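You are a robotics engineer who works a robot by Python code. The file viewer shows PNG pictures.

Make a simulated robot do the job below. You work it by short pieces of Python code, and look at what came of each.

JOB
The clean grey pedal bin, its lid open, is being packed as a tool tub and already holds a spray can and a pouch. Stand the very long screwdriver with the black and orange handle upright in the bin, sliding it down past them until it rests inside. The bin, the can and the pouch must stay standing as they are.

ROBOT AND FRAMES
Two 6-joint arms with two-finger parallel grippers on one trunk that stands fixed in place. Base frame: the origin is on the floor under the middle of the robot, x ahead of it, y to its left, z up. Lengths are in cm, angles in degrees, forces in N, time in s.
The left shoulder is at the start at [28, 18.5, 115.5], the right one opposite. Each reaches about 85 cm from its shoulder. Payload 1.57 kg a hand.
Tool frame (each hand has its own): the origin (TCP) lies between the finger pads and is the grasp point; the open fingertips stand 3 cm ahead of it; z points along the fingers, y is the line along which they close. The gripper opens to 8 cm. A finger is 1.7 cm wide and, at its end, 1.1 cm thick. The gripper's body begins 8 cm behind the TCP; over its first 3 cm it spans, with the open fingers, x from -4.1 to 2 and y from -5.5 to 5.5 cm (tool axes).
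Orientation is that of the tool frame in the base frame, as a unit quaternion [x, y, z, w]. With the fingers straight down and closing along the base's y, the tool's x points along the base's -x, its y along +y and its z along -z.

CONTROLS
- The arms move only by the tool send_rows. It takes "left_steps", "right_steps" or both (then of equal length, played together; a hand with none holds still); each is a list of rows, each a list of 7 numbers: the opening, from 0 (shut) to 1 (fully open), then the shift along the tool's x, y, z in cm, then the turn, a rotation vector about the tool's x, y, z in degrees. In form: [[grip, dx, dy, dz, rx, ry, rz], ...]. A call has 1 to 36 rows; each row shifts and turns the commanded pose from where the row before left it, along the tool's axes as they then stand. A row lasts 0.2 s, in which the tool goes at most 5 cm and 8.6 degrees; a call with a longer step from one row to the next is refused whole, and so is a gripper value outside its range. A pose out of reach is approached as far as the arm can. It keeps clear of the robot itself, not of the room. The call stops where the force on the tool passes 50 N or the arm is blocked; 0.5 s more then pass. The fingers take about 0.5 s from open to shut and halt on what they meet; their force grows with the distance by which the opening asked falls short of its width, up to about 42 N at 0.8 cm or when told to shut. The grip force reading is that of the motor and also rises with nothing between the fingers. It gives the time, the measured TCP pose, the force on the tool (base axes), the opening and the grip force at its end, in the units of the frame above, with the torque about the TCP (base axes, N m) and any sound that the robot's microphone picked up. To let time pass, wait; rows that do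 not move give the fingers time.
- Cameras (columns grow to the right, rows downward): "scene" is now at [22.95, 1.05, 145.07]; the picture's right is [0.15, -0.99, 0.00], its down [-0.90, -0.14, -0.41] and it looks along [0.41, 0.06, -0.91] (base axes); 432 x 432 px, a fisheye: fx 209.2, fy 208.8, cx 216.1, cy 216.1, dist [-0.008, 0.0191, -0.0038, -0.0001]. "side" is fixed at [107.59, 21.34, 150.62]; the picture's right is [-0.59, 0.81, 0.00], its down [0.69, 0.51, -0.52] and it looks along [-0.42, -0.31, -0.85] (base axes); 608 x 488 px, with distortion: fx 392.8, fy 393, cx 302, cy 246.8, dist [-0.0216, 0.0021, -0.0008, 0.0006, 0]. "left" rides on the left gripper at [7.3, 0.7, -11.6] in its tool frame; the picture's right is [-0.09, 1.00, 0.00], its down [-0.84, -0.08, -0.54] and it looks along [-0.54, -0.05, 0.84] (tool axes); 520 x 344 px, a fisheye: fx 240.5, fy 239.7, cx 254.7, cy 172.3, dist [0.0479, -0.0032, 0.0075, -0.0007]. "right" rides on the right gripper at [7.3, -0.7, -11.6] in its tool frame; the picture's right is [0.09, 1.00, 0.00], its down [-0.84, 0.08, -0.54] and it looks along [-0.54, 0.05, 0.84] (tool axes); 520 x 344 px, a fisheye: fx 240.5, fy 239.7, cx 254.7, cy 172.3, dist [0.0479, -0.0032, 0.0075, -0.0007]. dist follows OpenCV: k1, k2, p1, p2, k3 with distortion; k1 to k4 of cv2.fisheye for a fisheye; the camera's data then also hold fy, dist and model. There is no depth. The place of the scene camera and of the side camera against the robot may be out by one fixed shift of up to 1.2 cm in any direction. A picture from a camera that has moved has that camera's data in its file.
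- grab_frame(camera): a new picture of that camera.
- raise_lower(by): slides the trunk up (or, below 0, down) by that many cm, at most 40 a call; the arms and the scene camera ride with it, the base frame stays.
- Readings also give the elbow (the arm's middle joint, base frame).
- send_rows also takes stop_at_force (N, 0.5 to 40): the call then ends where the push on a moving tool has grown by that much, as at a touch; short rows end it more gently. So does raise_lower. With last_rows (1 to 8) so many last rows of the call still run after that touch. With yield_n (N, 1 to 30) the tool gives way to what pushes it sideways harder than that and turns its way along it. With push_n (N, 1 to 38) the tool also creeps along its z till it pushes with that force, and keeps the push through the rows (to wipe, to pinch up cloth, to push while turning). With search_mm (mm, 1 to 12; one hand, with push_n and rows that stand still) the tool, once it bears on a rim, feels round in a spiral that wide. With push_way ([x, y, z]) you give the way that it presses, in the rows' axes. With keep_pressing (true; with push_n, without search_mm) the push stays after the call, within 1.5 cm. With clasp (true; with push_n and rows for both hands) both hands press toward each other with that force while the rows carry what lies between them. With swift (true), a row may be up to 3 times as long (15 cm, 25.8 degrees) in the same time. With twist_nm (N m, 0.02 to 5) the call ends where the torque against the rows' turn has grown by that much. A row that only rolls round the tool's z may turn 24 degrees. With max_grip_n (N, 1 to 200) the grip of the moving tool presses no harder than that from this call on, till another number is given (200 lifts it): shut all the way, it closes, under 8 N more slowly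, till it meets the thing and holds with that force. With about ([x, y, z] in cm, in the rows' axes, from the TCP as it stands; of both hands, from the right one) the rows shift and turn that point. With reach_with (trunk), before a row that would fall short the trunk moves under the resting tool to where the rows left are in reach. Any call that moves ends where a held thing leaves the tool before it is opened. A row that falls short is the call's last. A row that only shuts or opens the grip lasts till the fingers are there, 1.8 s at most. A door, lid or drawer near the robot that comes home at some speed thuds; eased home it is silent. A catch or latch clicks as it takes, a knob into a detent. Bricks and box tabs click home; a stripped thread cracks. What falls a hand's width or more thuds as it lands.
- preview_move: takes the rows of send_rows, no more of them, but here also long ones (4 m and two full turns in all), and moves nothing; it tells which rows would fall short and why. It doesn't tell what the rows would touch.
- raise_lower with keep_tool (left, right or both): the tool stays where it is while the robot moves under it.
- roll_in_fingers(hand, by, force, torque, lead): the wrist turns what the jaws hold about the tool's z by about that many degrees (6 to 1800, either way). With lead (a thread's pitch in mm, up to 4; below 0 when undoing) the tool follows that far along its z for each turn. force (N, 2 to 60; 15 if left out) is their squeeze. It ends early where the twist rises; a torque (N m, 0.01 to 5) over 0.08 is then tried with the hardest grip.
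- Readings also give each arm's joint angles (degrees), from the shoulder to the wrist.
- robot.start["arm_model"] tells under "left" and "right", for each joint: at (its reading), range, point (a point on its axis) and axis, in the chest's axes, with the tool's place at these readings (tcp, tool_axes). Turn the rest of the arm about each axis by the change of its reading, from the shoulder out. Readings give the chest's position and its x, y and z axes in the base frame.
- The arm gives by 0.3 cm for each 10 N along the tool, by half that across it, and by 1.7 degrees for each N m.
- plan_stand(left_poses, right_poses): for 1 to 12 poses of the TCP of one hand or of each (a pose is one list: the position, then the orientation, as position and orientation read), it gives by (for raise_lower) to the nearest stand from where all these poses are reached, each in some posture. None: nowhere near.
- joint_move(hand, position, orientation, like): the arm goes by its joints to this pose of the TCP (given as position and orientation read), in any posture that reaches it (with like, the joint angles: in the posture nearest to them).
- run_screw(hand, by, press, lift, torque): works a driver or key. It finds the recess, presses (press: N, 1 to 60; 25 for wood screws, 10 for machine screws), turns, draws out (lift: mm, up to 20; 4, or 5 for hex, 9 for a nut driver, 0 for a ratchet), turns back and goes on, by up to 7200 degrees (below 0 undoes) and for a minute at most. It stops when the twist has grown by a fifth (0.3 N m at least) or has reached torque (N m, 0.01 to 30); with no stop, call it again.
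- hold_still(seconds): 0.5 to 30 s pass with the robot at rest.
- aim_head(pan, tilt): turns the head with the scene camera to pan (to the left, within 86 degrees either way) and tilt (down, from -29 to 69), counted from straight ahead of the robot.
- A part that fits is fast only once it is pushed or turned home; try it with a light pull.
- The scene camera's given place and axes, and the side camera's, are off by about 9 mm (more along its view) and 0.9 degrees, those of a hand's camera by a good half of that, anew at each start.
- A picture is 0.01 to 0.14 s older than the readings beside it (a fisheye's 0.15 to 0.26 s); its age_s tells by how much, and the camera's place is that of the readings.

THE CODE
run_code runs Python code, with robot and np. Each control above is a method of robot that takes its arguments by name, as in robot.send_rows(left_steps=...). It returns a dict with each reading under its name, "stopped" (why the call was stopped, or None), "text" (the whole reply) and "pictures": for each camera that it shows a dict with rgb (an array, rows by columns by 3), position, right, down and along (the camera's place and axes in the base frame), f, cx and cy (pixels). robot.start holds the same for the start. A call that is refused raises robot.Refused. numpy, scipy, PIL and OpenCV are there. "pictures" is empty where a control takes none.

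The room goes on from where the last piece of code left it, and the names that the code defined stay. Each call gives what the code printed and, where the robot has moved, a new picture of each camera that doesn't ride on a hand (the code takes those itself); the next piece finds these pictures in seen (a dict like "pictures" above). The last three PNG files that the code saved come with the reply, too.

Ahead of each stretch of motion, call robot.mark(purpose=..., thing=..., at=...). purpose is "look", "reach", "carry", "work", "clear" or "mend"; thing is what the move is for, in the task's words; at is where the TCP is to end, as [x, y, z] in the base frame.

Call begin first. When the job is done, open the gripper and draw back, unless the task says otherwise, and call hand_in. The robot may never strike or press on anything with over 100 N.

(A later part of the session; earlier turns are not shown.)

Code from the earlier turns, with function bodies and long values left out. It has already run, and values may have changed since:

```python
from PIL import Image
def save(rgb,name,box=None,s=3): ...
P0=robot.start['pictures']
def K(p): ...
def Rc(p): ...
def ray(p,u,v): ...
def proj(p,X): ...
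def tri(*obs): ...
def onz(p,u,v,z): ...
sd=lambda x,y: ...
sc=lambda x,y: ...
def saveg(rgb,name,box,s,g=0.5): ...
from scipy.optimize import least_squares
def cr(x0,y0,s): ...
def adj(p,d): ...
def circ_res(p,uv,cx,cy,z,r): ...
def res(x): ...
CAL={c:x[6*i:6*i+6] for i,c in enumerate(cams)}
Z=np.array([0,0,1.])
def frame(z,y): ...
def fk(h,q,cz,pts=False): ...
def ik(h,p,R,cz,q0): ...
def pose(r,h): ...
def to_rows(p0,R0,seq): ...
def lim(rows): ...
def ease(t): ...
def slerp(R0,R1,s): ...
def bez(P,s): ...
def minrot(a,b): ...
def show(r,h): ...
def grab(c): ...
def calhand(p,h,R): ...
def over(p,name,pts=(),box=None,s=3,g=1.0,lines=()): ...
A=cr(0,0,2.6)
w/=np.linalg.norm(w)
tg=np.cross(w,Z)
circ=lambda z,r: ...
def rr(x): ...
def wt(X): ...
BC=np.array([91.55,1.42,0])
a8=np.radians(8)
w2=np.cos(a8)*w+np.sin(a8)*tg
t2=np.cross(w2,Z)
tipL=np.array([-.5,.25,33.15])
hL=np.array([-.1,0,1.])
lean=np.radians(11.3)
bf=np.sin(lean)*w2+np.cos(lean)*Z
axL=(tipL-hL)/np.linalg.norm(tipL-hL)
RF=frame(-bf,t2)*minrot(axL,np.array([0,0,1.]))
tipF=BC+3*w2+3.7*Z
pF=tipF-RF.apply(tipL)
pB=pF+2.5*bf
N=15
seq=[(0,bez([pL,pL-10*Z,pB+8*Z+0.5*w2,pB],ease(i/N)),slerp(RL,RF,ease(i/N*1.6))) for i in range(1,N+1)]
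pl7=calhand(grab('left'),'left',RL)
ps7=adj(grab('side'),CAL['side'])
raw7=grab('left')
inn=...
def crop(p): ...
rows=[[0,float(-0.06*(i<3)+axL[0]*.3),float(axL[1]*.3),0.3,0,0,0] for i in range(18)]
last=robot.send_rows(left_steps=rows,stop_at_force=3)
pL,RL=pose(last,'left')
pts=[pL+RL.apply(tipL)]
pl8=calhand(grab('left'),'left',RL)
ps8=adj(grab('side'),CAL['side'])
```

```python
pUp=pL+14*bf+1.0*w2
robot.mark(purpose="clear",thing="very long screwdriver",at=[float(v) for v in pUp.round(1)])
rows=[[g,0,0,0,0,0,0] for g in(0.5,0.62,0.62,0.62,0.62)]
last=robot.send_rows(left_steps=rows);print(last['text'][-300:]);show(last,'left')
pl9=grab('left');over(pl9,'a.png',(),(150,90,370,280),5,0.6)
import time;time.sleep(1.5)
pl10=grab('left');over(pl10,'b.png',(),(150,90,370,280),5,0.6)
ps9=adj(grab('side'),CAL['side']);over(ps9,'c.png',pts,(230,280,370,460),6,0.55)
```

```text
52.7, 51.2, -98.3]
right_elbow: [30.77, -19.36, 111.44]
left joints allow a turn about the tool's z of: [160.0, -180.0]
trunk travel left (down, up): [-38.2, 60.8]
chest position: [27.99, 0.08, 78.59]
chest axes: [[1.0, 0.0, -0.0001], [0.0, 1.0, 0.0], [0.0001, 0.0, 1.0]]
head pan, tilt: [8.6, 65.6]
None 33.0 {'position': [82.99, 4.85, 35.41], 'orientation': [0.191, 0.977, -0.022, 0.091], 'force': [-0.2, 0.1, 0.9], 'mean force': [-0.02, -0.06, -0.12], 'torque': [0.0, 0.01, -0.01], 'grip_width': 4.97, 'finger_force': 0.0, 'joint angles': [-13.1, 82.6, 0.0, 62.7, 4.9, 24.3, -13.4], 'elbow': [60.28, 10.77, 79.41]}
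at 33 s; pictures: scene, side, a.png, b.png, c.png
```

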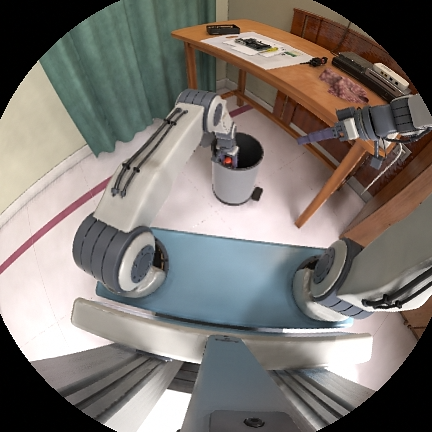

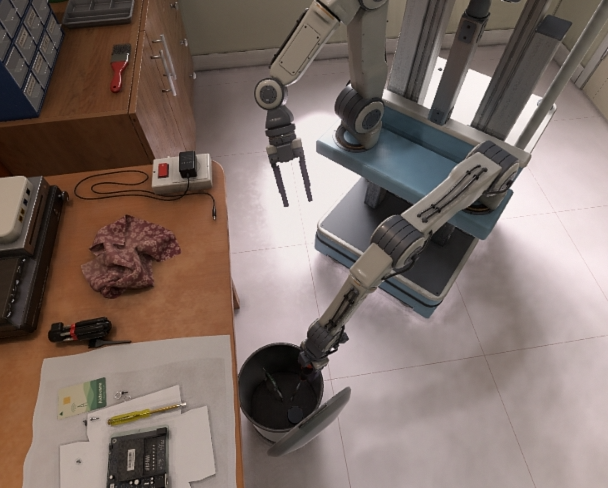

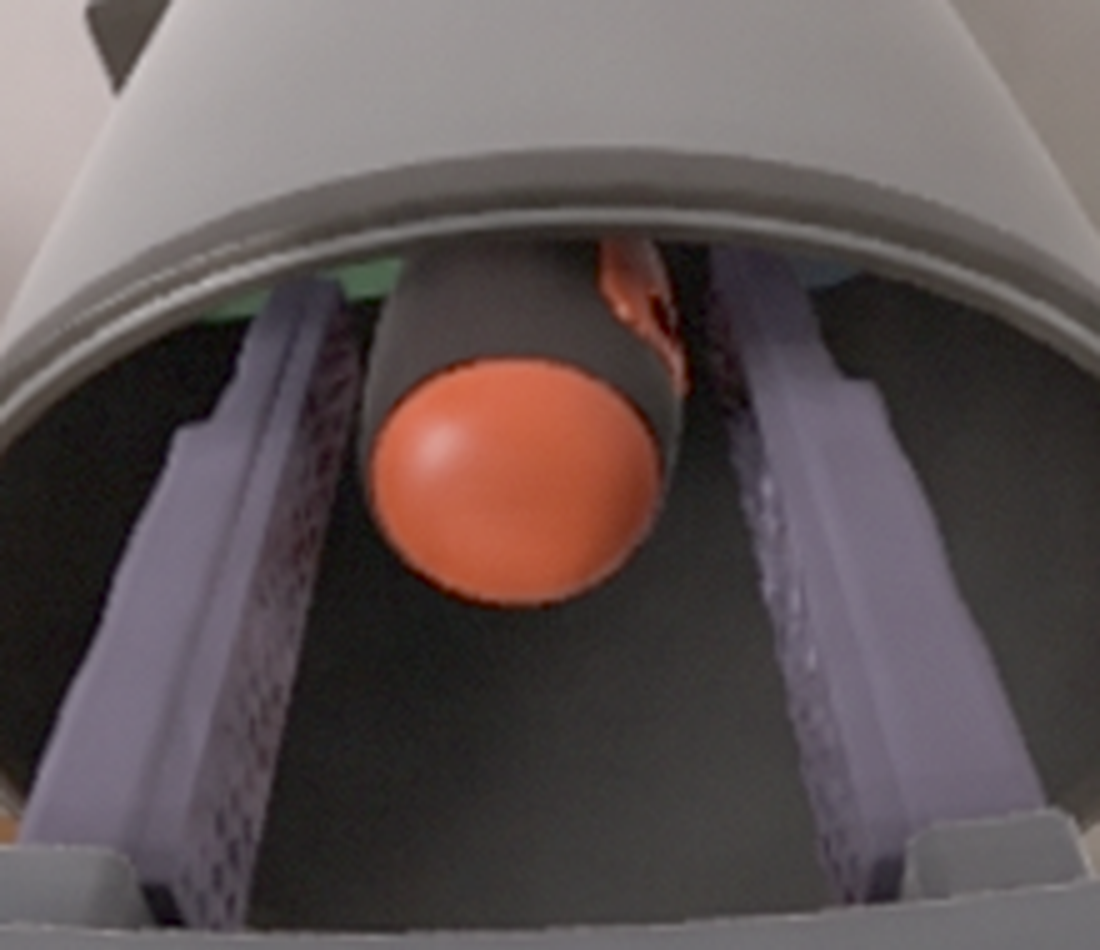

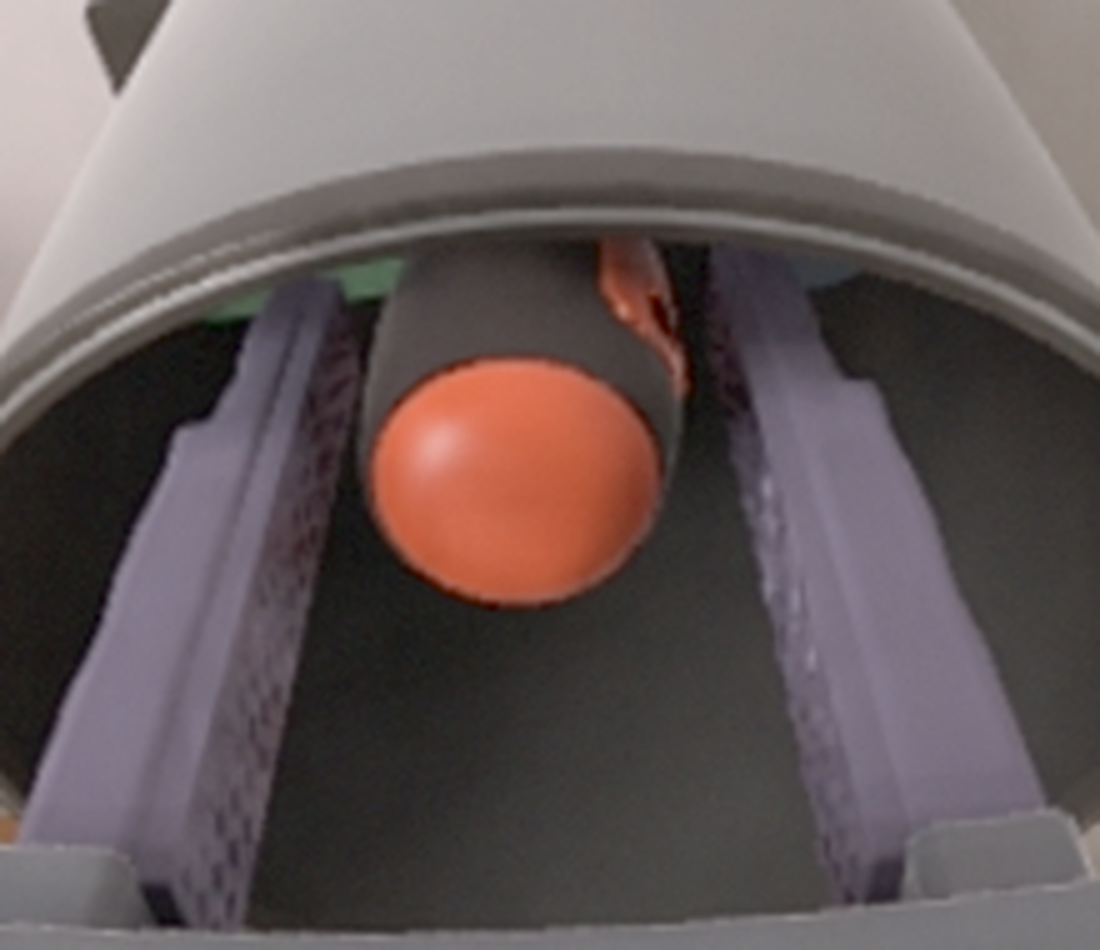

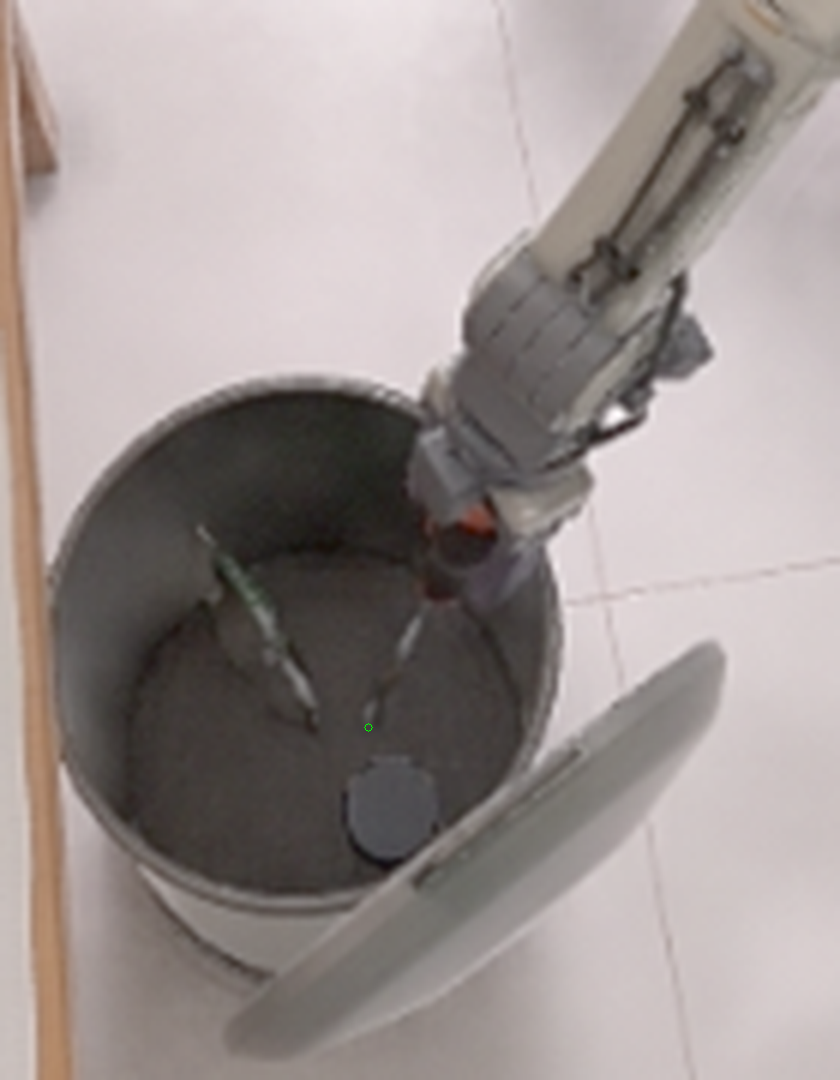

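```python
pL,RL=pose(last,'left');pUp=pL+np.array([-11,2.5,21.])
robot.mark(purpose="clear",thing="very long screwdriver",at=[float(v) for v in pUp.round(1)])
N=12;seq=[]
for i in range(1,N+1):
    s=ease(i/N);p=bez([pL,pL+7*(bf+Z)/2,pL+15*bf,pUp],s)
    seq.append((0.62+0.38*float(np.clip((p[2]-pL[2]-4)/8,0,1)),p,RL))
rows=to_rows(pL,RL,seq);print(lim(rows),robot.preview_move(left_steps=rows)['text'])
last=robot.send_rows(left_steps=rows);show(last,'left');print([l for l in last['text'].split('\n') if 'sound' in l or 'heard' in l])
pL,RL=pose(last,'left')
pl11=calhand(grab('left'),'left',RL);ps11=adj(grab('side'),CAL['side']);sc11=adj(grab('scene'),CAL['scene'])
over(pl11,'b.png',(),None,2.6,0.6);over(sc11,'a.png',(),(180,80,300,220),7,0.7)
Image.fromarray(np.hstack([crop(P0['side']),crop(ps11)])).save('c.png')
```

```text
(12, np.float64(3.16), np.float64(0.0)) every row is in reach
None 35.8 {'position': [72.08, 7.08, 56.41], 'orientation': [0.191, 0.977, -0.022, 0.091], 'force': [0.2, 0.4, 0.6], 'torque': [0.03, -0.02, -0.01], 'grip_width': 7.97, 'finger_force': 0.1, 'joint angles': [-13.4, 39.3, 0.0, 110.2, 6.2, 20.2, -14.4], 'elbow': [50.89, 13.25, 102.29]}
[]
at 36 s; pictures: scene, side, b.png, a.png, c.png
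```

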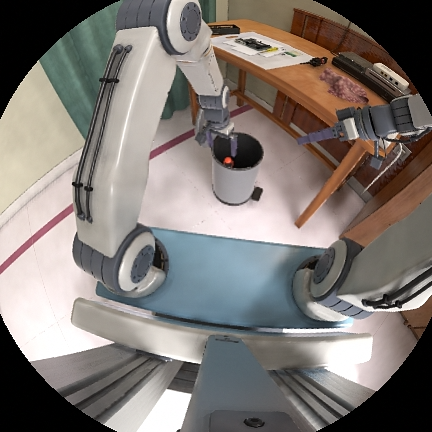

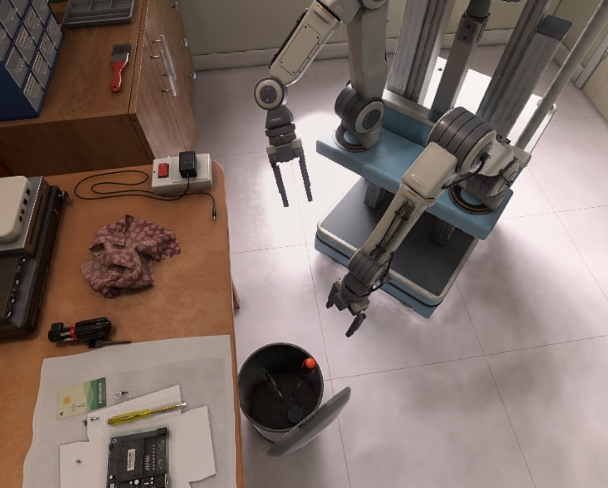

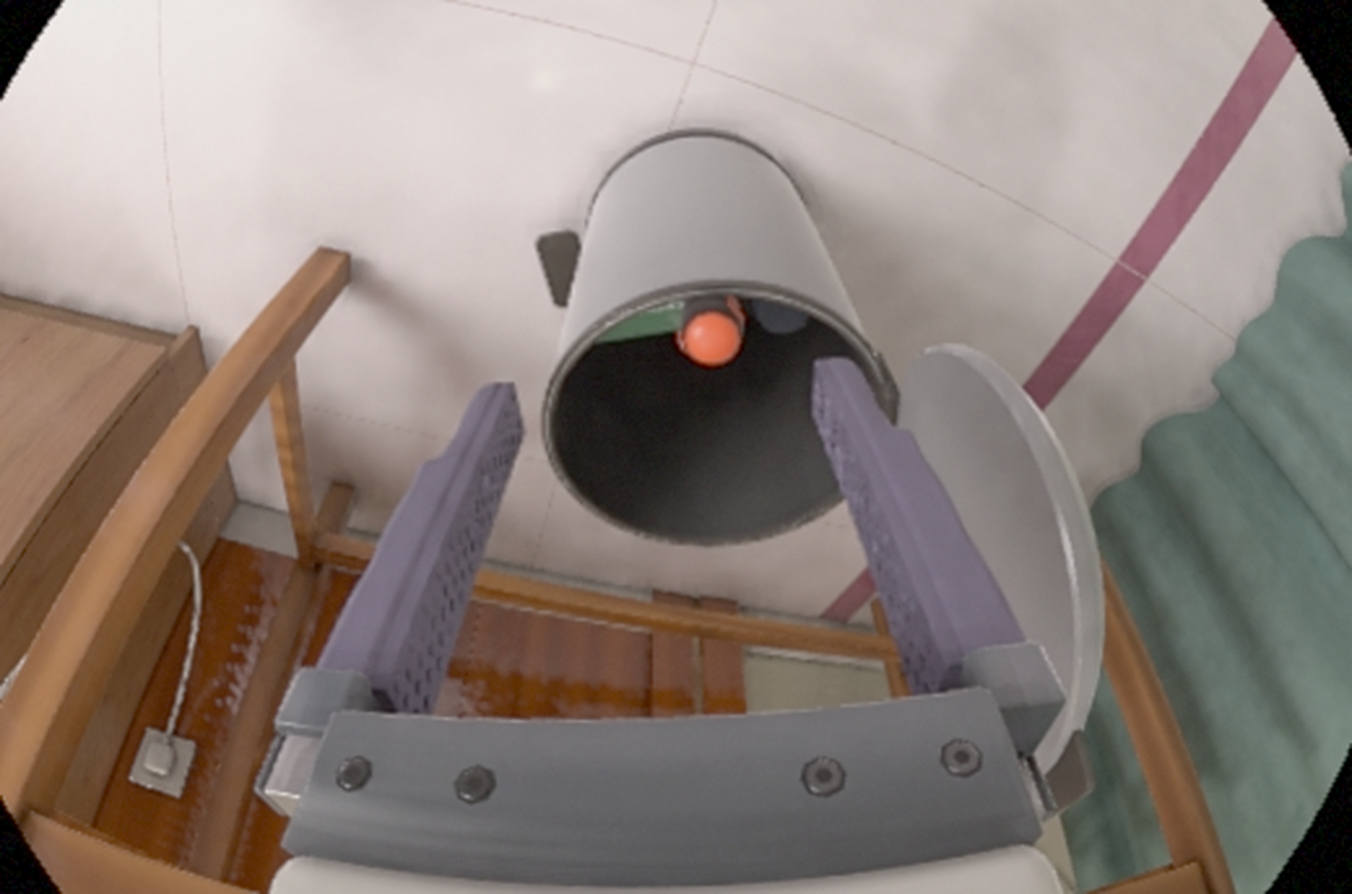

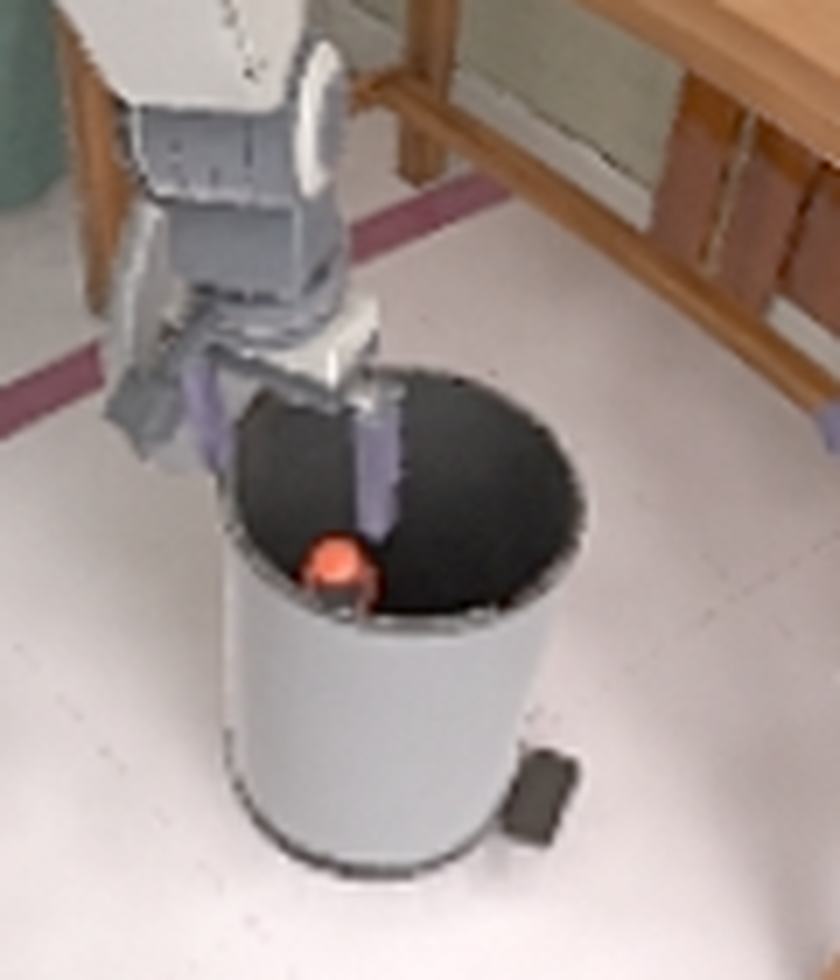

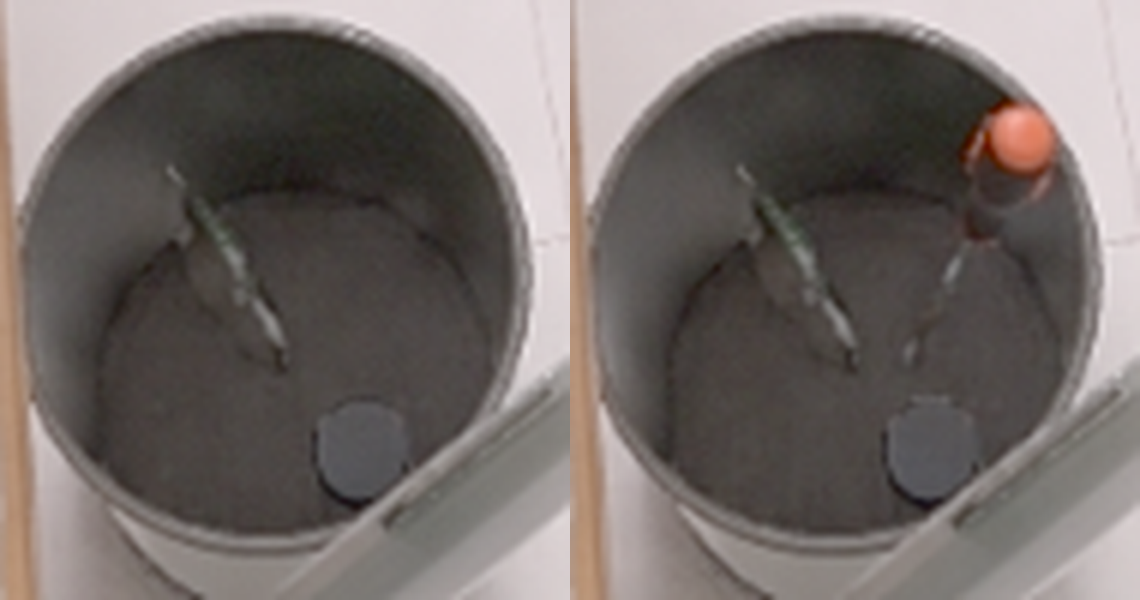

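```python
last=robot.hold_still(seconds=2)
ps12=adj(grab('side'),CAL['side']);pl12=calhand(grab('left'),'left',RL)
def cap(p,box):
    a=p['rgb'][box[1]:box[3],box[0]:box[2]].astype(float);m=(a[...,0]>1.5*a[...,1])&(a[...,0]>110);y,x=np.nonzero(m);return x.mean()+box[0],y.mean()+box[1]
print(cap(ps11,(300,352,322,372)),cap(ps12,(300,352,322,372)),cap(pl11,(255,110,295,150)),cap(pl12,(255,110,295,150)))
B,e=tri((ps12,*cap(ps12,(300,352,322,372))),(pl12,*cap(pl12,(255,110,295,150))));T=onz(ps12,*cr(235,340,6)(910-570,362),3.0)
d=B-T;print(B,e,T,'length',np.linalg.norm(d).round(1),'lean',np.degrees(np.arccos(d[2]/np.linalg.norm(d))).round(1))
Image.fromarray(np.hstack([P0['side']['rgb'][130:,:370],ps12['rgb'][130:,:370]]).astype(np.uint8)).resize((1480,716),Image.LANCZOS).save('a.png')
```

```text
(np.float64(310.32911392405066), np.float64(362.0886075949367)) (np.float64(310.32911392405066), np.float64(362.0886075949367)) (np.float64(273.0157232704403), np.float64(129.82075471698113)) (np.float64(273.1756756756757), np.float64(130.65202702702703))
[81.95  5.06 37.69] [0.09, 0.09] [88.86  2.26  3.  ] length 35.5 lean 12.1
at 38 s; pictures: scene, side, a.png
```

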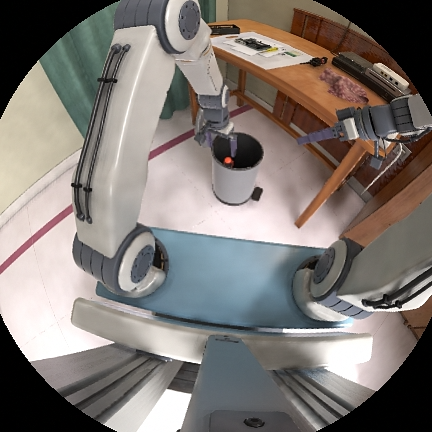

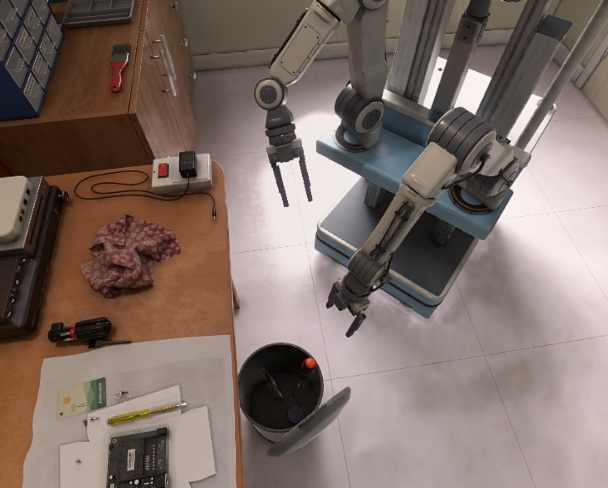

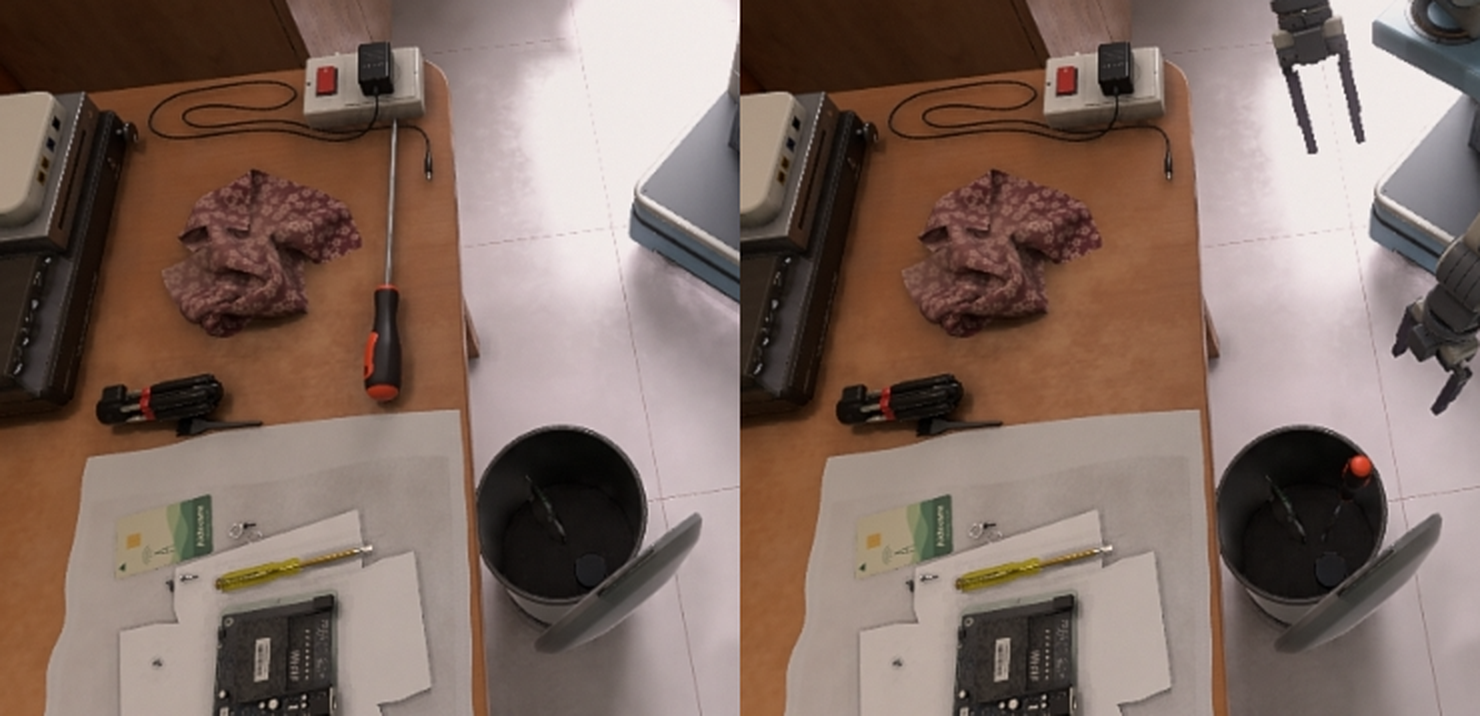

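Request:
hand_in()

```text
Handed in.
```

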